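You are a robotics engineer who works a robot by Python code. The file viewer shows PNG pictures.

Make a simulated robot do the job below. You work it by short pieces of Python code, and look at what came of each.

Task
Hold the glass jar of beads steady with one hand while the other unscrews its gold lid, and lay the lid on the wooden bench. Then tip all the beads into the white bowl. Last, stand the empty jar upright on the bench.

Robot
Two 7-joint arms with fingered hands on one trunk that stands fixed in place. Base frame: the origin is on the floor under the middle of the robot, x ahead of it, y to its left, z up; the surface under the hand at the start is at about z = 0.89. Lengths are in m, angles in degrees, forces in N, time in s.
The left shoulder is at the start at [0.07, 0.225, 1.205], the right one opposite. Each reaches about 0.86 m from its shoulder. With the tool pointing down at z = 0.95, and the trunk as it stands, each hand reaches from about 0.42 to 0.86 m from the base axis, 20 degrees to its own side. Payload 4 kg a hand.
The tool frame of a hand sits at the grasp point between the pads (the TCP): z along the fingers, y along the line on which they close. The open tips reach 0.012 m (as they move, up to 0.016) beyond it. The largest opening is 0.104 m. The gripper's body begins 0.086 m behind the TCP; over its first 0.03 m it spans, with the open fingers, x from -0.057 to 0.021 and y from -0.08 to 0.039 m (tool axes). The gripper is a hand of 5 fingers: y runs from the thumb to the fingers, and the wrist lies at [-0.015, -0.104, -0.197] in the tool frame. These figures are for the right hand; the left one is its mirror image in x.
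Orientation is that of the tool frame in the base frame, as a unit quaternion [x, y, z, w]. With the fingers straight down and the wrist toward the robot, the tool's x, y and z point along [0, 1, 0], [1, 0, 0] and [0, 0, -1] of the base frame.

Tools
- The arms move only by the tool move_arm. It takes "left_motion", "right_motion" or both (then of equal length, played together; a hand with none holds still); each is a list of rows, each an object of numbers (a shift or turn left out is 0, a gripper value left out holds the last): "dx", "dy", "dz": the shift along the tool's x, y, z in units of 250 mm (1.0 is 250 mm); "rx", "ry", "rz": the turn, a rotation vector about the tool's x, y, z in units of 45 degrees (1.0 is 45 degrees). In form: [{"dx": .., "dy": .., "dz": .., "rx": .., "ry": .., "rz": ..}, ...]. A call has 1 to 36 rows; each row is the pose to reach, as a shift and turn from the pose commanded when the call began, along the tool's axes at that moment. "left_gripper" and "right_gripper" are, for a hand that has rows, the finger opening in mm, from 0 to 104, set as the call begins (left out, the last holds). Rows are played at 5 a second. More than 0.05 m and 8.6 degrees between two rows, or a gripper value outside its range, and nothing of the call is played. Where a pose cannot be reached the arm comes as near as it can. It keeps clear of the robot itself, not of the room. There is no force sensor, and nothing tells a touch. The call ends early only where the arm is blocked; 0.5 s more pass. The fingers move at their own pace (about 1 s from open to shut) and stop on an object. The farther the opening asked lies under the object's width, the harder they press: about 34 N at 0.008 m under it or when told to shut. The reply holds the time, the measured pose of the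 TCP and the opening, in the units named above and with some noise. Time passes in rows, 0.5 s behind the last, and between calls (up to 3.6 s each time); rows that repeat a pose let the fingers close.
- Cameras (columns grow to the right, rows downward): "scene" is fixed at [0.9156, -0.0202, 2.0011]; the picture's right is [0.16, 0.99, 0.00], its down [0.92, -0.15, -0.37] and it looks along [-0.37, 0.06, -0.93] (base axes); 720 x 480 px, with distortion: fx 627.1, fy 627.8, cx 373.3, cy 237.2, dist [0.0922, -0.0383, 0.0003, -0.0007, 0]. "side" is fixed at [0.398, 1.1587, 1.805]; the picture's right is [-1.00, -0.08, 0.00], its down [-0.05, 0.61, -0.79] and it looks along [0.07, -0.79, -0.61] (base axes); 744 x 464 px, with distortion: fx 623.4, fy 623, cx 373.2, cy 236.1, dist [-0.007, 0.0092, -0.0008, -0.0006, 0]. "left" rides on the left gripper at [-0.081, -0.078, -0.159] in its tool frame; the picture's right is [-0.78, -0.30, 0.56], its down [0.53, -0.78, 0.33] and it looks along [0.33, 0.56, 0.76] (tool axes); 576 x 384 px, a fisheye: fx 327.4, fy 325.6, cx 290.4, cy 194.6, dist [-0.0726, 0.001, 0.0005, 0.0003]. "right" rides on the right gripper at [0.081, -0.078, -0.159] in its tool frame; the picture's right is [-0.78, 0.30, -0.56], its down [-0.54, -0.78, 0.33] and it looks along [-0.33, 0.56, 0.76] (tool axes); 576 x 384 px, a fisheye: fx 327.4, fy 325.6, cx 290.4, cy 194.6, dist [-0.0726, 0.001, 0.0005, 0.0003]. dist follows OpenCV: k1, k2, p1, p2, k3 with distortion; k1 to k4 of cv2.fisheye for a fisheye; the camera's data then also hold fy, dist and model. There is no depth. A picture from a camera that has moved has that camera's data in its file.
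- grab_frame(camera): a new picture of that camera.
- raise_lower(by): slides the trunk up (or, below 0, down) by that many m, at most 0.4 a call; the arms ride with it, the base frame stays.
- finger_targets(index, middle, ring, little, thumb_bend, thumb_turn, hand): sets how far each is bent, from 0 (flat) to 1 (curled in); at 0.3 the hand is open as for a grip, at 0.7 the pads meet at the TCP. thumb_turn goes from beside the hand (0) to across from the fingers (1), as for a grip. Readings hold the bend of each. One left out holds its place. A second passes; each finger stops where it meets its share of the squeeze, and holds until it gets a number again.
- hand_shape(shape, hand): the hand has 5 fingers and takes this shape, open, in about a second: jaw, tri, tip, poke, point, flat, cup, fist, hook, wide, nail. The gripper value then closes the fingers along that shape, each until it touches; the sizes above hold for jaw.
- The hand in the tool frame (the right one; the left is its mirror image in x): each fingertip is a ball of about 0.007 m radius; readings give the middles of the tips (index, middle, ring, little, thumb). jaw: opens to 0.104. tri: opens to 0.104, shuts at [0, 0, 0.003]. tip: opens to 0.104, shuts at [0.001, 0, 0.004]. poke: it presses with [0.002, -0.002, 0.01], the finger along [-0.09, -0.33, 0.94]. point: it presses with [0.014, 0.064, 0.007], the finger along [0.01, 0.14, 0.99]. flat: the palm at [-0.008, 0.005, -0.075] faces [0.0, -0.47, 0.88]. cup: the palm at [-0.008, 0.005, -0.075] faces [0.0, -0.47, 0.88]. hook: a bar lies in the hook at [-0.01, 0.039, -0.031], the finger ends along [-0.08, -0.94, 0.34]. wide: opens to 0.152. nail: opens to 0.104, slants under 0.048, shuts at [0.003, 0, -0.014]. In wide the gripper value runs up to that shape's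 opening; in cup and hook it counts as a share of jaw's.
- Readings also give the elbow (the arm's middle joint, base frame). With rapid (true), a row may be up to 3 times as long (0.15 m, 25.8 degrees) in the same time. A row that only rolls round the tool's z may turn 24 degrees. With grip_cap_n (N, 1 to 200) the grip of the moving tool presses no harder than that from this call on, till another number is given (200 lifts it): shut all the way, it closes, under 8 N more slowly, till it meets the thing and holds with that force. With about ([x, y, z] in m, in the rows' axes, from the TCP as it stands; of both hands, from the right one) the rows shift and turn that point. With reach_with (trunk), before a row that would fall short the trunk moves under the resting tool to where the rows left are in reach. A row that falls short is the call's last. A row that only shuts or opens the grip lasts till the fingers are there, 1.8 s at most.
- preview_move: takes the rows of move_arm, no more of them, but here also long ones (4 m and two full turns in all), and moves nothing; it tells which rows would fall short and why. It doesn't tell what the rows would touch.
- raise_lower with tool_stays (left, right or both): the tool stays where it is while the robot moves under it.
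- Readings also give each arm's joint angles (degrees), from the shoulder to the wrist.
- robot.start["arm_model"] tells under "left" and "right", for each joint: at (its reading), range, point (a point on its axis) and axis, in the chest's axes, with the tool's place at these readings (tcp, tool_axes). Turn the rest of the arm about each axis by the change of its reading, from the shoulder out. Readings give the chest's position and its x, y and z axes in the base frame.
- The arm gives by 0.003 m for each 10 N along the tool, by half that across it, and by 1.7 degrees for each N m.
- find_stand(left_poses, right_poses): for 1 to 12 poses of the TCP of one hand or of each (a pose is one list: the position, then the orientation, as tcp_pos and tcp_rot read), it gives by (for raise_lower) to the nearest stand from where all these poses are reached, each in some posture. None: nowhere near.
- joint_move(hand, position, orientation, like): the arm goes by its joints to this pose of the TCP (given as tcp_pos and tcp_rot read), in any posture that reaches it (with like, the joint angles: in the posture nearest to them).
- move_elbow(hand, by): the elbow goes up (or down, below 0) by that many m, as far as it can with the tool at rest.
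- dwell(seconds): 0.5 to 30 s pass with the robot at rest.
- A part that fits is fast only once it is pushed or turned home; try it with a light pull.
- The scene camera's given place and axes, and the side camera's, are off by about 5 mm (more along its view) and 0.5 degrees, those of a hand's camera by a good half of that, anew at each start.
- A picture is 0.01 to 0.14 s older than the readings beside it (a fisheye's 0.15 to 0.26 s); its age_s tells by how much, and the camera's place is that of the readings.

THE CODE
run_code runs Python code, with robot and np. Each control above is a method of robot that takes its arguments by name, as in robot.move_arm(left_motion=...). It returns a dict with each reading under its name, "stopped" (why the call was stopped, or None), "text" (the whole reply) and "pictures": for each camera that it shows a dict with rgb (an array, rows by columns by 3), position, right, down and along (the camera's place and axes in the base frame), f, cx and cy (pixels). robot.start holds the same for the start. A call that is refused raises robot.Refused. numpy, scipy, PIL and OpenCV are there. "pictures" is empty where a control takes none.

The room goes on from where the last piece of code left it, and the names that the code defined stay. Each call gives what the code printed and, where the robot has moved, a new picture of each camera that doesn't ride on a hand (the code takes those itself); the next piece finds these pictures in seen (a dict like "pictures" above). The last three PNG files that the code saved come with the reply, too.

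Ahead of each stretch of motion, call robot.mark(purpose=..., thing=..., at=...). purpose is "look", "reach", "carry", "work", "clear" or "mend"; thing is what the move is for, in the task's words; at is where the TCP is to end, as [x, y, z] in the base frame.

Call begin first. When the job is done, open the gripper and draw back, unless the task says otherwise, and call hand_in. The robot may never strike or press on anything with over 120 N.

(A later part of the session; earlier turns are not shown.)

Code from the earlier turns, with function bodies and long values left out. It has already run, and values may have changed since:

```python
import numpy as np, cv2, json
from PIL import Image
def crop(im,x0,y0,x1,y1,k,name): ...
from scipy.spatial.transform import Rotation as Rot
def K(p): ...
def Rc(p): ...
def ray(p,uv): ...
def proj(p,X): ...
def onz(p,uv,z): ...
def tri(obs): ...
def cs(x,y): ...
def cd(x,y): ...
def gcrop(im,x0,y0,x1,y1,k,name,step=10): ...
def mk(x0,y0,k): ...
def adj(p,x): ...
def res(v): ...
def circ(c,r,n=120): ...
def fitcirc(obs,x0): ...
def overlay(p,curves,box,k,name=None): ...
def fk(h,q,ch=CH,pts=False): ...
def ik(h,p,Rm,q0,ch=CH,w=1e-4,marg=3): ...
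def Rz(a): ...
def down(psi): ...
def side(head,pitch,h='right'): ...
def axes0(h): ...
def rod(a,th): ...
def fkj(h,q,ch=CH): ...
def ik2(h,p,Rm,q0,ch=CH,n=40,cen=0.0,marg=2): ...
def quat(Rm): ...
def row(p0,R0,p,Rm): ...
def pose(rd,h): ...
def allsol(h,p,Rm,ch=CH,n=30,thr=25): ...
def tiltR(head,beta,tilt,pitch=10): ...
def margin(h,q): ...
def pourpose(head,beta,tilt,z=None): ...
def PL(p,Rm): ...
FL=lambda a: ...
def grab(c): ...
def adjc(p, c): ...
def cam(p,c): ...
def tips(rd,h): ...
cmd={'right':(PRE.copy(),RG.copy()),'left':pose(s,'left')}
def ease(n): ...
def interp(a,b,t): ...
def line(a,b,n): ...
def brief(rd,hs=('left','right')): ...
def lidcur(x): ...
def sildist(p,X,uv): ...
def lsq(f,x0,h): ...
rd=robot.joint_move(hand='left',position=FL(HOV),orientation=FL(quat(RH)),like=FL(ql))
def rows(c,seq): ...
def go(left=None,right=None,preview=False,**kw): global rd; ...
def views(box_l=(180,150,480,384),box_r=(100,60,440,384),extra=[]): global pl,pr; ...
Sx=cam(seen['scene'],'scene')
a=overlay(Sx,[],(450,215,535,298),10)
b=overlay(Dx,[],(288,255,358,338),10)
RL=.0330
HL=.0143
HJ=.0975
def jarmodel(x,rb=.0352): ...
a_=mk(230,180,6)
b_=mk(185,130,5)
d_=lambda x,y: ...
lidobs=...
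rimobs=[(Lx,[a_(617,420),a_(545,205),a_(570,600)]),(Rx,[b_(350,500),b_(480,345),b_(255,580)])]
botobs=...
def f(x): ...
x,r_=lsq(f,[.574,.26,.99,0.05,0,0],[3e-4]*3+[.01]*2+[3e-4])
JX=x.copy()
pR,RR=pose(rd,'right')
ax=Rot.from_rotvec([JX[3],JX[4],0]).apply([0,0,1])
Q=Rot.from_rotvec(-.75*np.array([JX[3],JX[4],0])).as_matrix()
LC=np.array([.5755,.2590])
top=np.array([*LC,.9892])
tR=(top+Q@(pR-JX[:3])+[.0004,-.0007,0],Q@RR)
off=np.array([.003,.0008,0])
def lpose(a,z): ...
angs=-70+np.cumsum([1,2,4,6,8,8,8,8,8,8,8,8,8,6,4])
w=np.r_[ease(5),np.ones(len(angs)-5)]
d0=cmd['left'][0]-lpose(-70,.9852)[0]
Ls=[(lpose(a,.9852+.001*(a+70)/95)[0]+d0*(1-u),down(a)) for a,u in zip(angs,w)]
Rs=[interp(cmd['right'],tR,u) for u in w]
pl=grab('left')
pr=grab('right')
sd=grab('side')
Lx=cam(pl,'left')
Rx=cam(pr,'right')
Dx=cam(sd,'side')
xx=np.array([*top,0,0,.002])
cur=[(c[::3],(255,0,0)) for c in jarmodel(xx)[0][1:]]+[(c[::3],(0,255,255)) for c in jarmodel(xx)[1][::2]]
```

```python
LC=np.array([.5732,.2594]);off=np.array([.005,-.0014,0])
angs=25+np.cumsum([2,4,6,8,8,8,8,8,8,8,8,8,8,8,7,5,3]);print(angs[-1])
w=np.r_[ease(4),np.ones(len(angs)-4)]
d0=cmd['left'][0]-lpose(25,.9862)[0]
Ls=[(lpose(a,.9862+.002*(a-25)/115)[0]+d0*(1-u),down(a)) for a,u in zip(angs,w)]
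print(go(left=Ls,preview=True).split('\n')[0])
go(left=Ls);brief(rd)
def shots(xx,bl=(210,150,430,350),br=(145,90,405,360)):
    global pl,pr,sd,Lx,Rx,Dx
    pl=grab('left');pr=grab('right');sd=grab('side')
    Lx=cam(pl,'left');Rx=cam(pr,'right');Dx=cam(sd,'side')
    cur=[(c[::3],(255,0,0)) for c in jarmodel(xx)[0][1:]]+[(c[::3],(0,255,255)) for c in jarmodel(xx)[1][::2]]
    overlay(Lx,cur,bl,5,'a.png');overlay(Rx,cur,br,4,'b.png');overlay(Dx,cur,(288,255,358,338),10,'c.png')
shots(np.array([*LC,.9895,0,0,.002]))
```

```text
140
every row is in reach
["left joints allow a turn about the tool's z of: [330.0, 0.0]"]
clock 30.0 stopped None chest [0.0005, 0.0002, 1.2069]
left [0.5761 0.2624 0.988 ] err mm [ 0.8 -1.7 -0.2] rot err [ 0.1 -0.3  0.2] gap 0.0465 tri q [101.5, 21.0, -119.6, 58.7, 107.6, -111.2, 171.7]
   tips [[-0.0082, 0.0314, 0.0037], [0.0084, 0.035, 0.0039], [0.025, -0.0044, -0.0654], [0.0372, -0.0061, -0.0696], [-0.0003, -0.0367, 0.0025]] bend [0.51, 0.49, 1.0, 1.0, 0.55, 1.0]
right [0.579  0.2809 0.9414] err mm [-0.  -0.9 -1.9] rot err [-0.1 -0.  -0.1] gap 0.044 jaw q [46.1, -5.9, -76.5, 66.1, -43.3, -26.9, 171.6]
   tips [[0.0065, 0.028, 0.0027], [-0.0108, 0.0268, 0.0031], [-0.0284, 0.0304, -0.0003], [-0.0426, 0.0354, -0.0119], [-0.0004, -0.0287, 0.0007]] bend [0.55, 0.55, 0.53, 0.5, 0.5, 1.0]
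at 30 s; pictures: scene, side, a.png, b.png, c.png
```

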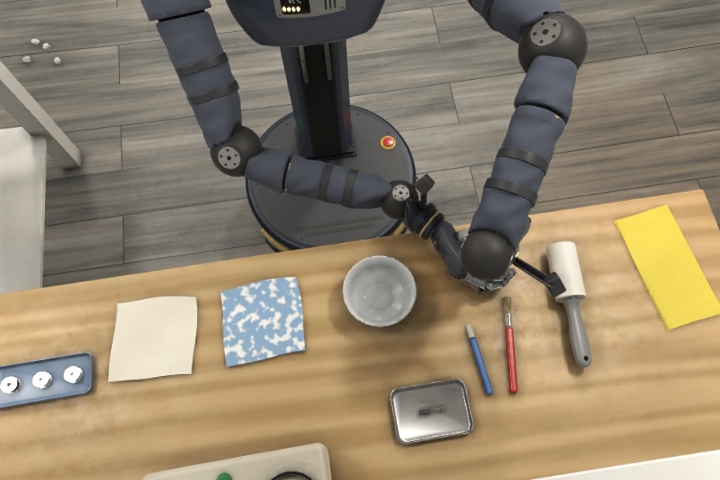

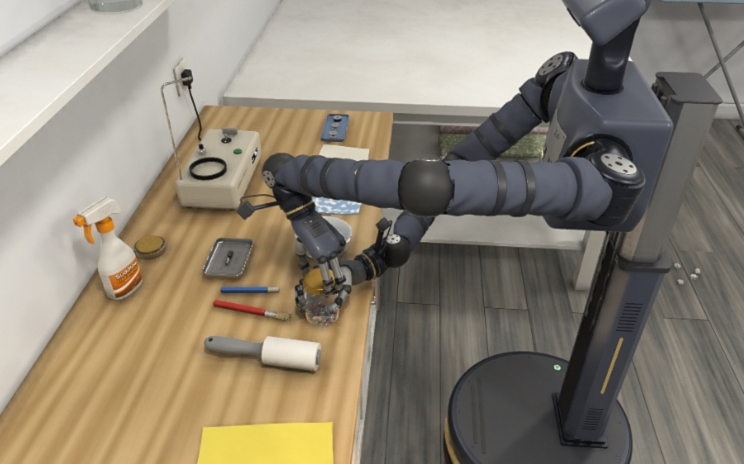

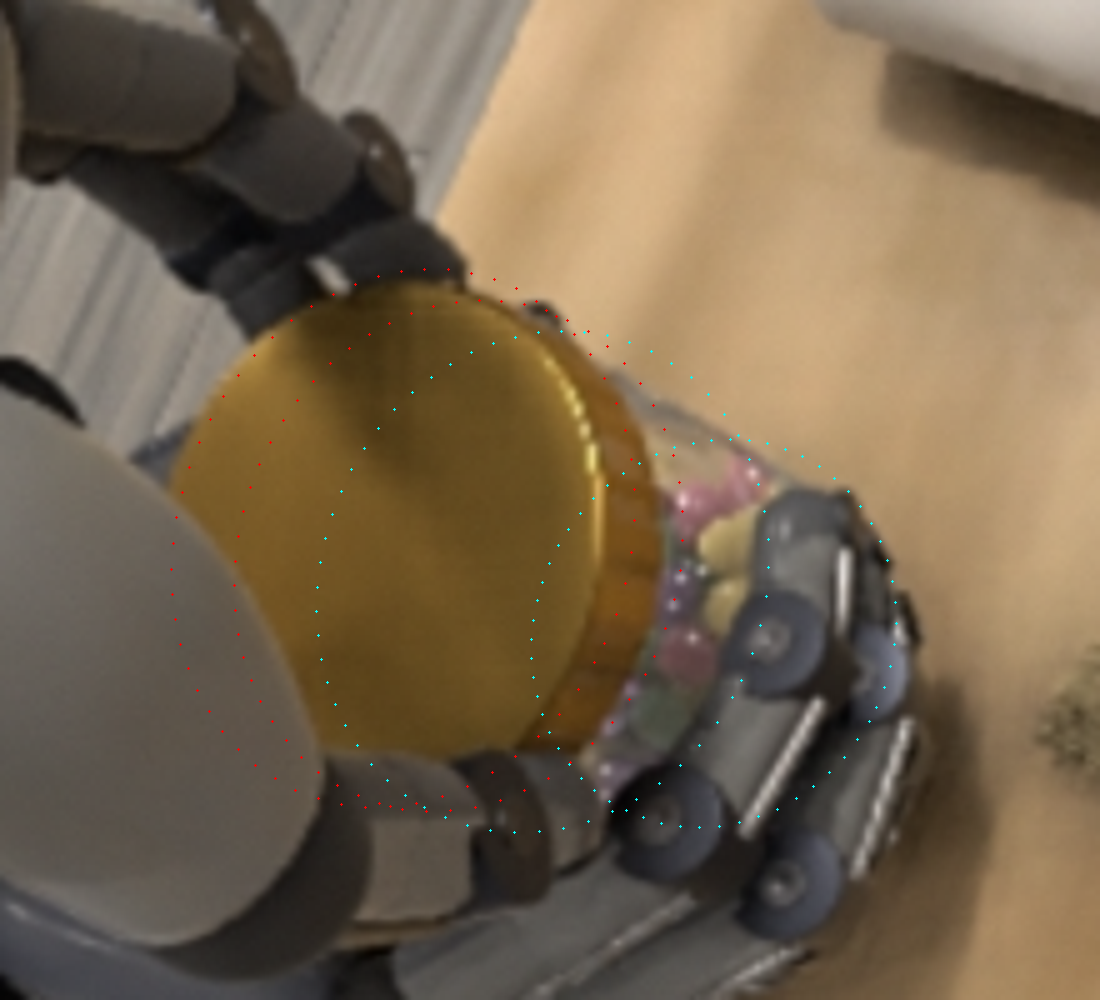

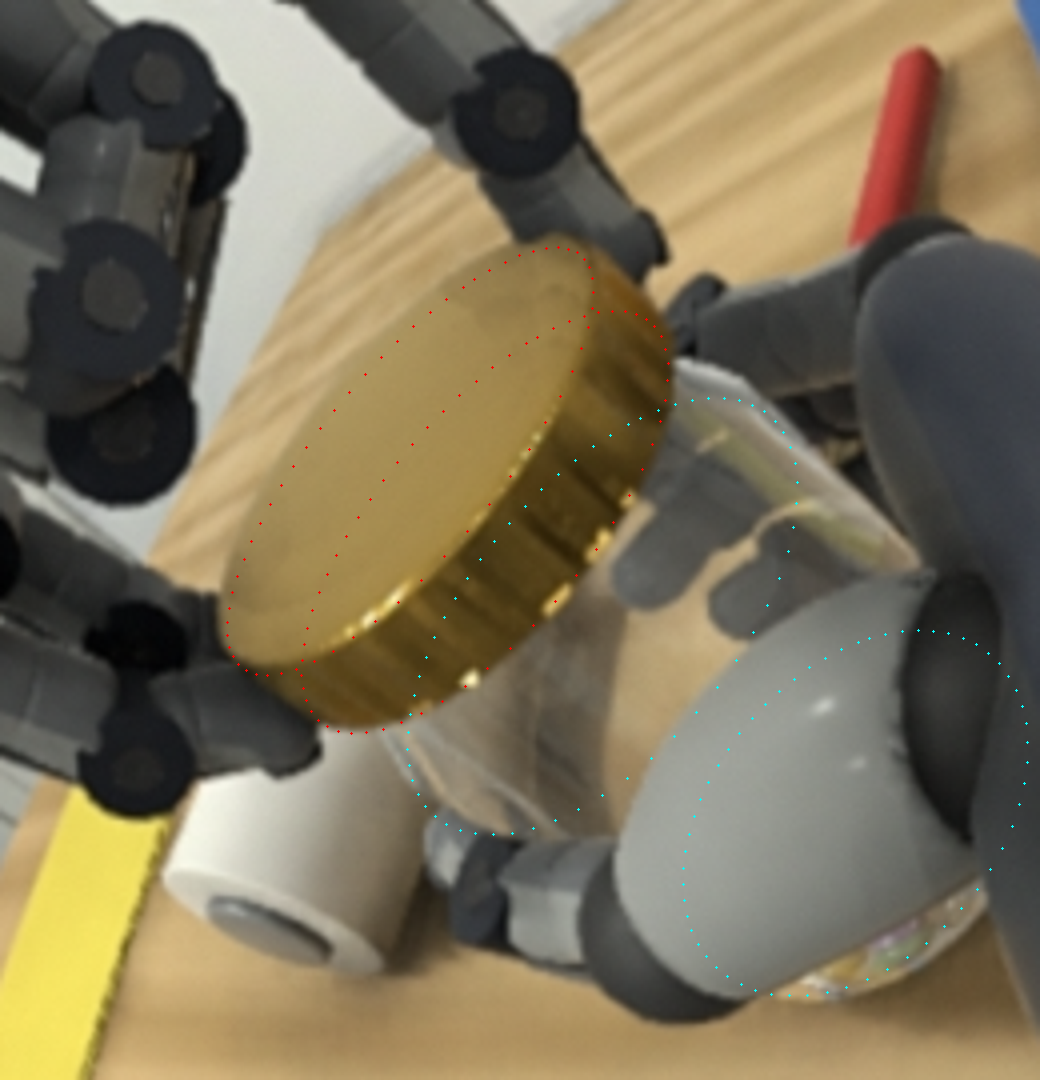

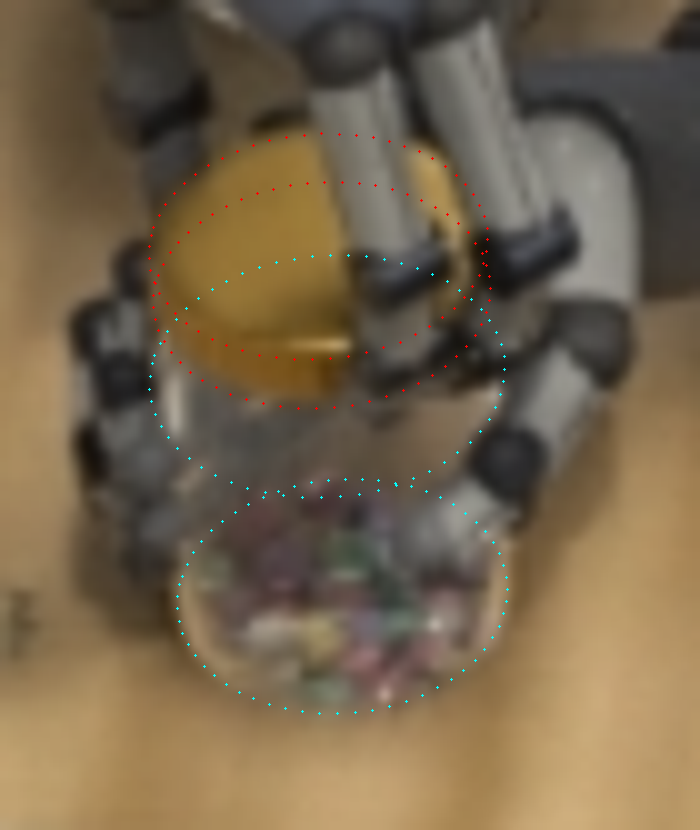

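```python
pr_b=pr;sd_b=sd;pl_b=pl;base=(cmd['left'][0].copy(),cmd['left'][1].copy())
go(left=[(base[0]+[0,0,z],base[1]) for z in(.002,.004,.006)]);brief(rd)
shots(np.array([*LC,.9895,0,0,.002]))
```

```text
["left joints allow a turn about the tool's z of: [330.0, 0.0]"]
clock 30.9 stopped None chest [0.0005, 0.0004, 1.2069]
left [0.5763 0.2665 0.9934] err mm [ 1.   2.4 -0.8] rot err [ 0.1 -0.2 -0.1] gap 0.0465 tri q [102.1, 21.4, -119.4, 59.3, 107.6, -111.7, 171.6]
   tips [[-0.0082, 0.0314, 0.0037], [0.0084, 0.035, 0.0039], [0.025, -0.0044, -0.0654], [0.0372, -0.0061, -0.0696], [-0.0012, -0.0364, 0.003]] bend [0.51, 0.49, 1.0, 1.0, 0.55, 0.99]
right [0.5807 0.2823 0.943 ] err mm [ 1.7  0.5 -0.3] rot err [-0.2  0.   0.1] gap 0.044 jaw q [46.1, -5.9, -76.4, 66.0, -43.2, -26.8, 171.6]
   tips [[0.0065, 0.028, 0.0027], [-0.0108, 0.0268, 0.0031], [-0.0284, 0.0304, -0.0003], [-0.0426, 0.0354, -0.0119], [-0.0004, -0.0287, 0.0007]] bend [0.55, 0.55, 0.53, 0.5, 0.5, 1.0]
at 31 s; pictures: scene, side, a.png, b.png, c.png
```

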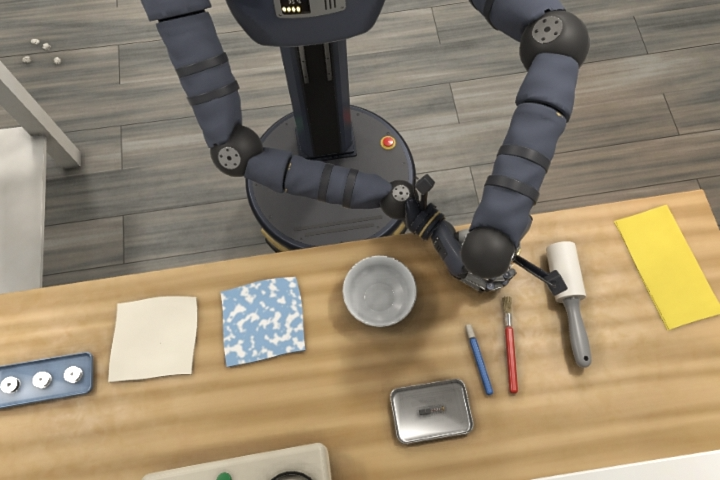

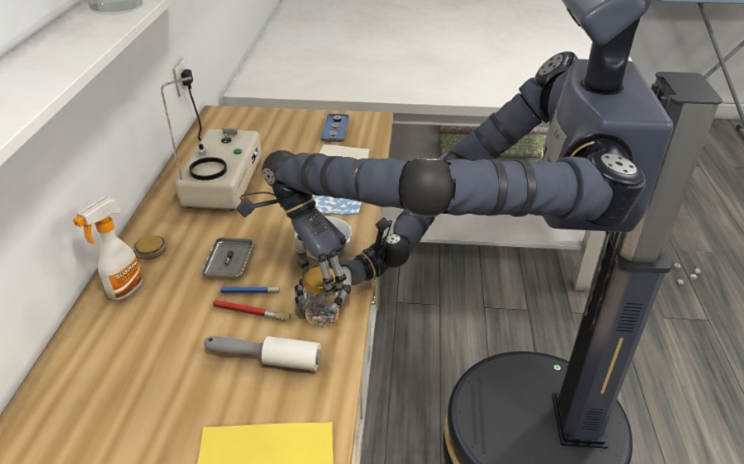

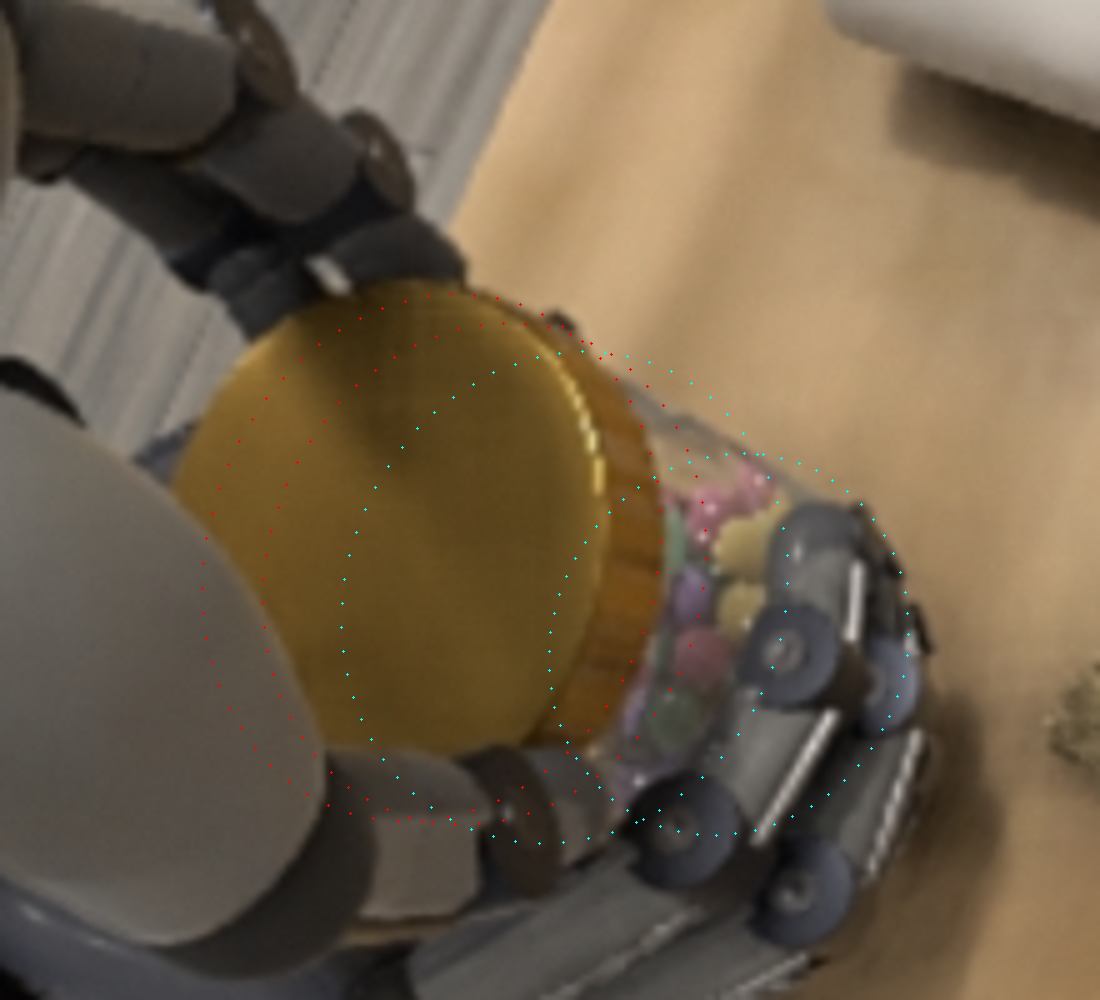

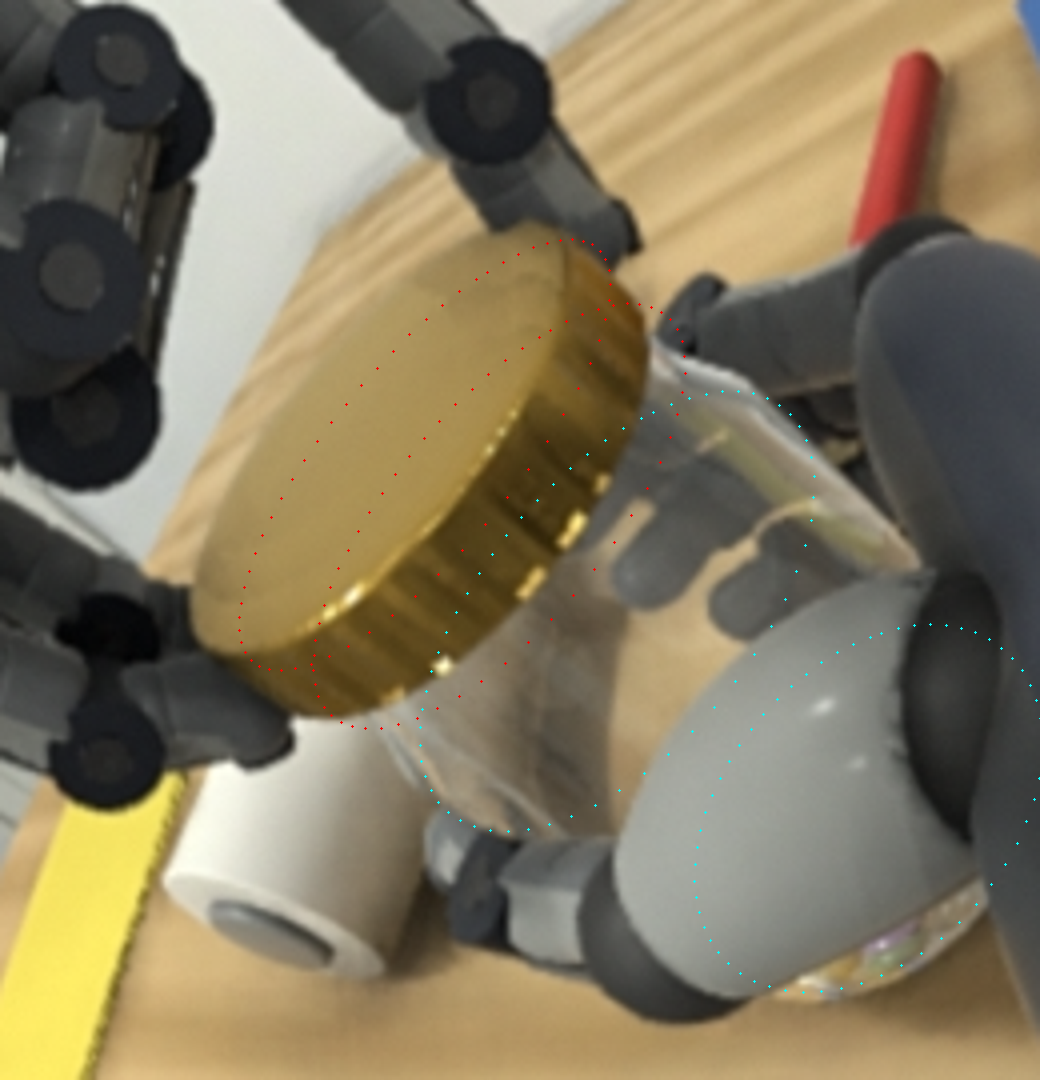

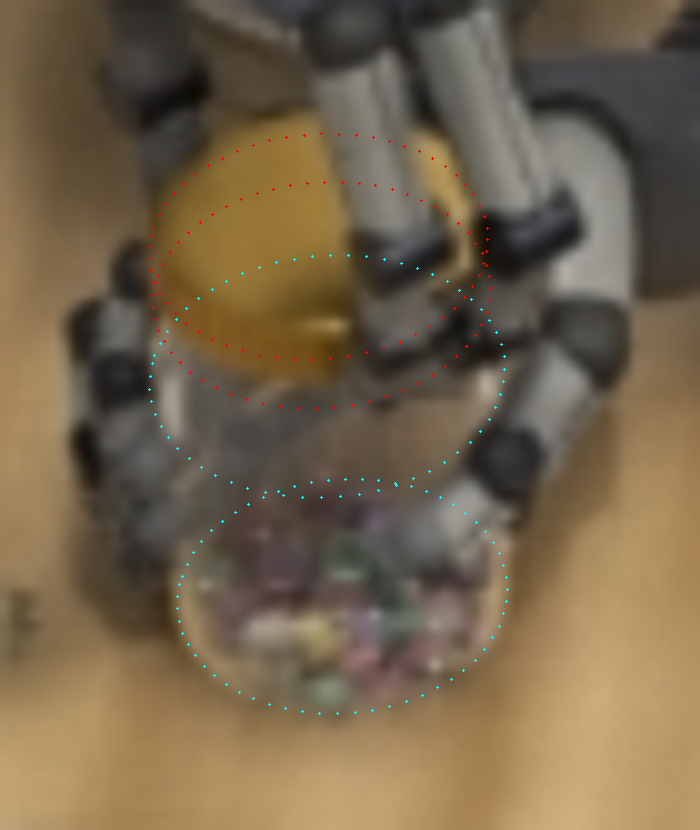

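```python
from scipy.interpolate import PchipInterpolator as PC
a=cmd['left'][0];LP=np.array([.692,.474]);PS=25
end=np.array([*LP,.9032])-down(PS)@off
n=24;k=np.arange(1,n+1)
zs=PC([0,2,5,9,13,17,21,23,24],[a[2],a[2]+.016,1.035,1.04,1.015,.962,.914,.9045,end[2]])(k)
u=PC([0,2,3,9,15,18,24],[0,0,.005,.42,.95,1,1])(k)
v=PC([0,2,4,17,20,24],[0,0,.07,.93,1,1])(k)
Ls=[(np.r_[a[:2]+(end[:2]-a[:2])*uu,z],down(140+(PS-140)*vv)) for z,uu,vv in zip(zs,u,v)]
print(np.abs(np.diff(np.r_[0,v])).max()*115, max(np.linalg.norm(Ls[i+1][0]-Ls[i][0]) for i in range(n-1)))
v=np.cumsum([0,0,2,4,6,7,8,8,8,8,8,8,8,8,8,8,7,5,3,1,0,0,0,0.]);v/=v[-1]
Ls=[(np.r_[a[:2]+(end[:2]-a[:2])*uu,z],down(140+(PS-140)*vv)) for z,uu,vv in zip(zs,u,v)]
t=go(left=Ls,preview=True);print(t)
if t.startswith('every'):
    robot.mark(purpose='carry',thing='gold lid to the wooden bench',at=FL(end))
    go(left=Ls);brief(rd)
    pl=grab('left');pr=grab('right');sd=grab('side');sc=grab('scene')
    cur=[(c[::3],(255,0,0)) for c in jarmodel(np.array([*LP,.9043,0,0]))[0][1:]]
    overlay(cam(pl,'left'),cur,(160,110,450,370),4,'a.png');overlay(cam(pr,'right'),[],(145,90,405,360),4,'b.png');overlay(cam(sd,'side'),cur,(180,260,360,440),5,'c.png')
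```

```text
9.275678456109912 0.027170333517743662
every row is in reach
left fingertips at the last pose, as now bent (base frame): [[0.728, 0.475, 0.899], [0.724, 0.492, 0.899], [0.681, 0.491, 0.969], [0.674, 0.501, 0.973], [0.662, 0.454, 0.9]]
["left joints allow a turn about the tool's z of: [50.0, -60.0]"]
clock 35.9 stopped None chest [0.0008, 0.0009, 1.2126]
left [0.6975 0.471  0.9032] err mm [2.1 0.9 0. ] rot err [ 0.1 -0.2  0.2] gap 0.0464 tri q [92.3, 47.8, -118.9, 58.8, 75.4, -39.5, 51.8]
   tips [[-0.0082, 0.0314, 0.0037], [0.0084, 0.035, 0.0039], [0.025, -0.0044, -0.0654], [0.0372, -0.0061, -0.0696], [-0.0012, -0.0364, 0.003]] bend [0.51, 0.49, 1.0, 1.0, 0.55, 0.99]
right [0.5808 0.2821 0.943 ] err mm [ 1.8  0.3 -0.3] rot err [0.  0.2 0. ] gap 0.0438 jaw q [45.5, -6.2, -76.0, 65.1, -45.0, -26.1, 172.7]
   tips [[0.0065, 0.028, 0.0027], [-0.0108, 0.0268, 0.0031], [-0.0284, 0.0304, -0.0003], [-0.0419, 0.0362, -0.012], [-0.0004, -0.0287, 0.0007]] bend [0.55, 0.55, 0.53, 0.5, 0.5, 1.0]
at 36 s; pictures: scene, side, a.png, b.png, c.png
```

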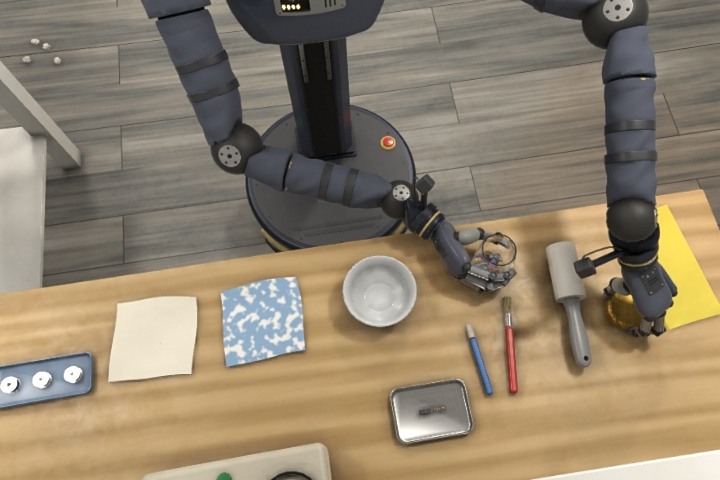

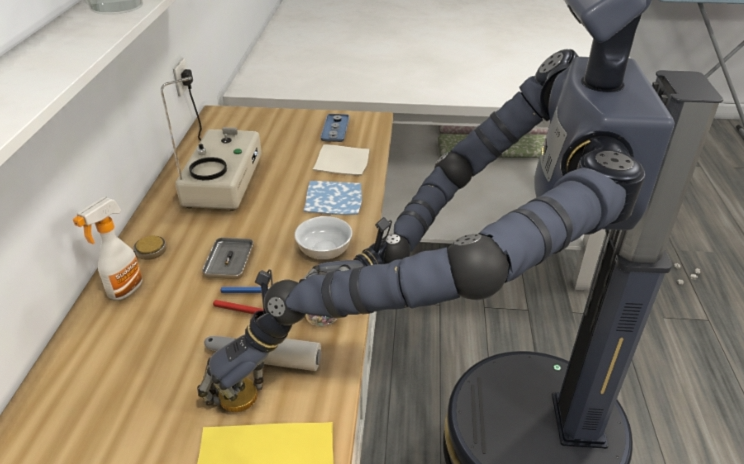

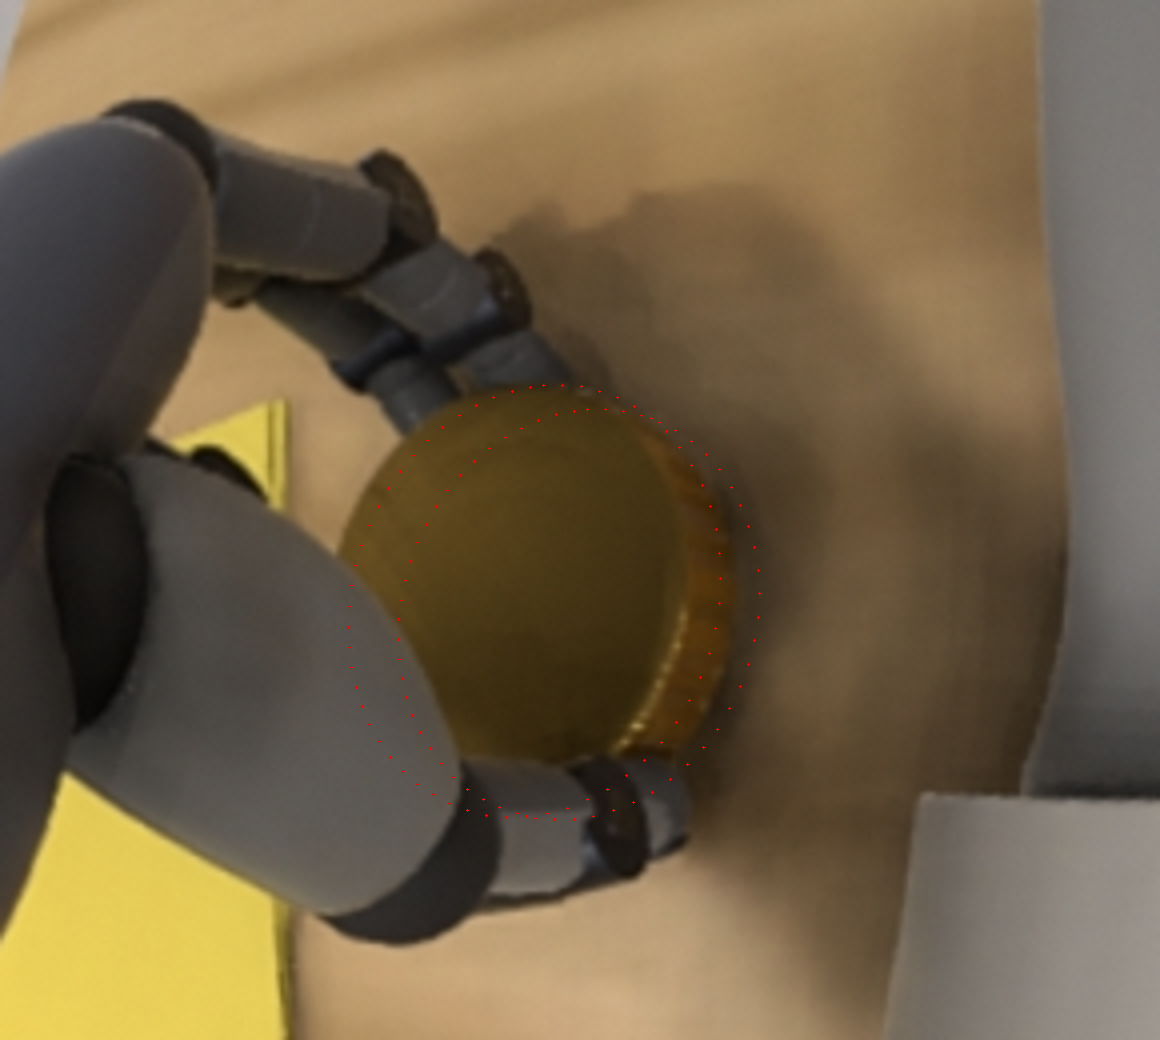

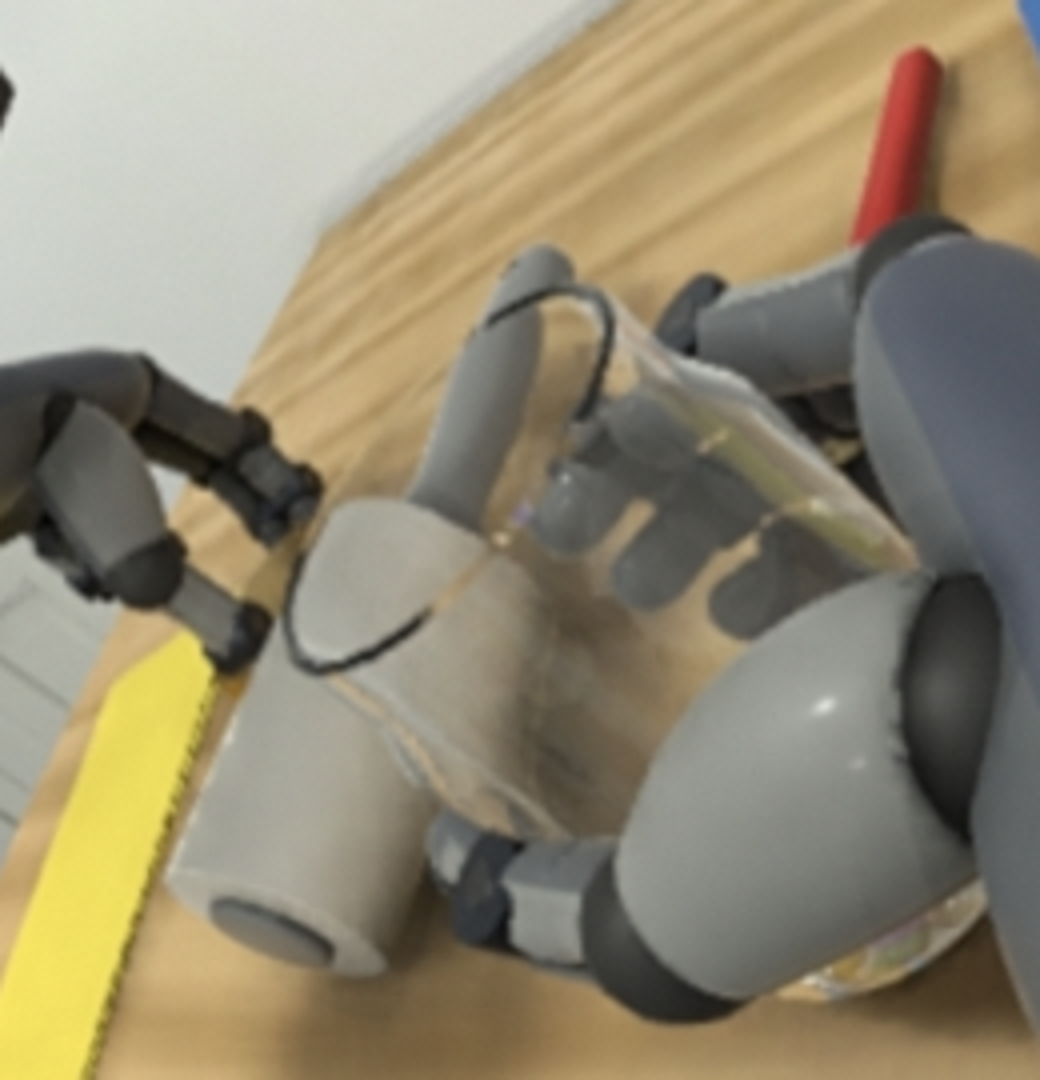

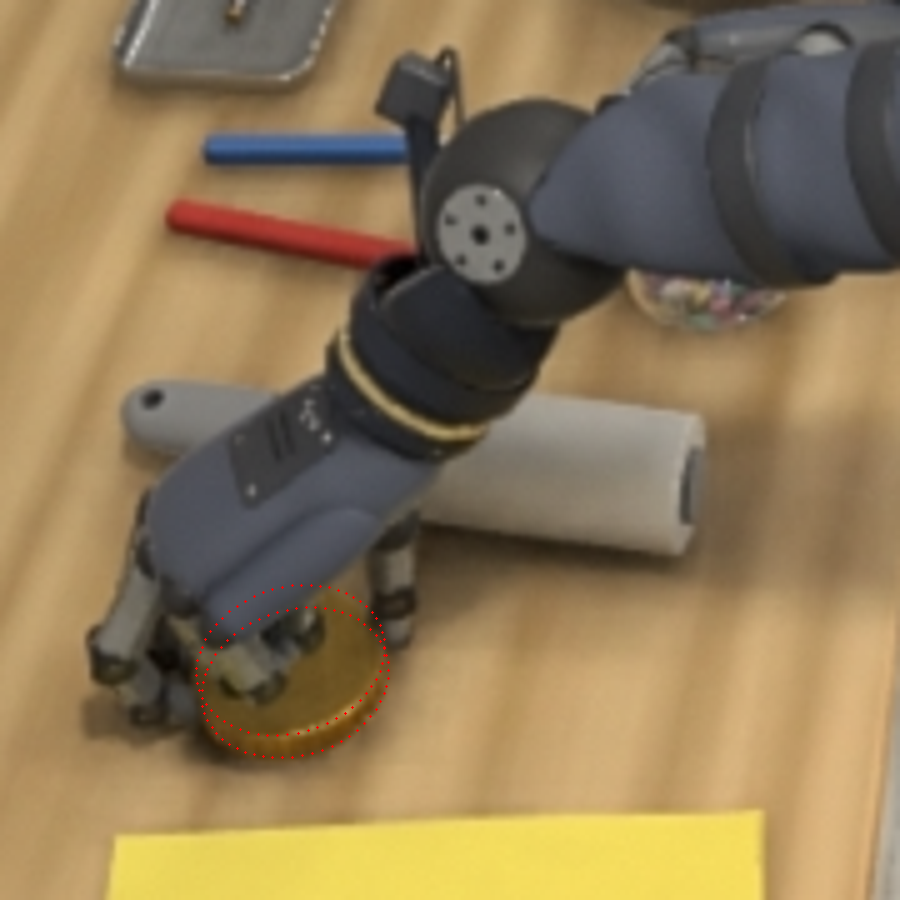

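```python
a=cmd['left'];E=np.array([.47,.43,1.08])
robot.mark(purpose='clear',thing='gold lid',at=FL(E))
go(left=[(a[0]-[0,0,.0008],a[1])]*2,left_gripper=88);brief(rd,['left'])
a=cmd['left'];n=13;k=np.arange(1,n+1)
zs=PC([0,1,3,6,10,13],[a[0][2],a[0][2]+.006,.955,1.03,1.075,E[2]])(k)
u=PC([0,2,4,8,12,13],[0,0,.05,.52,.98,1])(k)
Ls=[(np.r_[a[0][:2]+(E[:2]-a[0][:2])*uu,z],down(25-50*uu)) for z,uu in zip(zs,u)]
t=go(left=Ls,preview=True);print(t.split('\n')[0])
go(left=Ls);brief(rd)
pl=grab('left');pr=grab('right');sd=grab('side');sc=grab('scene')
Lx=cam(pl,'left');Rx=cam(pr,'right');Dx=cam(sd,'side');Sx=cam(sc,'scene')
overlay(Lx,[],(200,0,576,384),3,'a.png');gcrop(Rx['rgb'],185,130,405,360,5,'b.png',10)
a=overlay(Sx,[],(450,215,535,298),10);b=overlay(Dx,[],(288,255,358,338),10);Image.fromarray(np.hstack([a,b])).save('c.png')
```

```text
["left joints allow a turn about the tool's z of: [50.0, -60.0]"]
clock 37.6 stopped None chest [0.0008, 0.001, 1.2126]
left [0.6962 0.4703 0.901 ] err mm [ 0.8  0.2 -1.4] rot err [ 0.1 -0.2  0.2] gap 0.0898 tri q [92.1, 47.6, -118.9, 58.7, 75.2, -39.4, 52.0]
   tips [[-0.0089, 0.0508, 0.0032], [0.0089, 0.0516, 0.0047], [0.0255, -0.0059, -0.0572], [0.037, -0.0081, -0.0616], [0.0003, -0.0521, 0.0029]] bend [0.36, 0.36, 0.96, 0.96, 0.35, 0.98]
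every row is in reach
["left joints allow a turn about the tool's z of: [160.0, -180.0]"]
clock 40.6 stopped None chest [0.001, 0.0007, 1.2093]
left [0.4708 0.4297 1.0794] err mm [ 0.8 -0.3 -0.6] rot err [-0.  -0.2 -0.1] gap 0.0898 tri q [119.8, 90.9, -107.3, 107.1, 98.9, -65.2, -9.1]
   tips [[-0.0089, 0.0508, 0.0032], [0.0089, 0.0516, 0.0047], [0.0256, -0.0071, -0.0555], [0.037, -0.0081, -0.0616], [0.0003, -0.0521, 0.0029]] bend [0.36, 0.36, 0.95, 0.96, 0.35, 0.98]
right [0.5808 0.2822 0.943 ] err mm [ 1.8  0.4 -0.3] rot err [0.  0.2 0. ] gap 0.0438 jaw q [45.9, -6.0, -76.2, 65.7, -43.8, -26.5, 172.0]
   tips [[0.0065, 0.028, 0.0027], [-0.0108, 0.0268, 0.0031], [-0.0286, 0.0299, -0.0005], [-0.0423, 0.0363, -0.013], [-0.0004, -0.0287, 0.0007]] bend [0.55, 0.55, 0.53, 0.5, 0.5, 1.0]
at 41 s; pictures: scene, side, a.png, b.png, c.png
```

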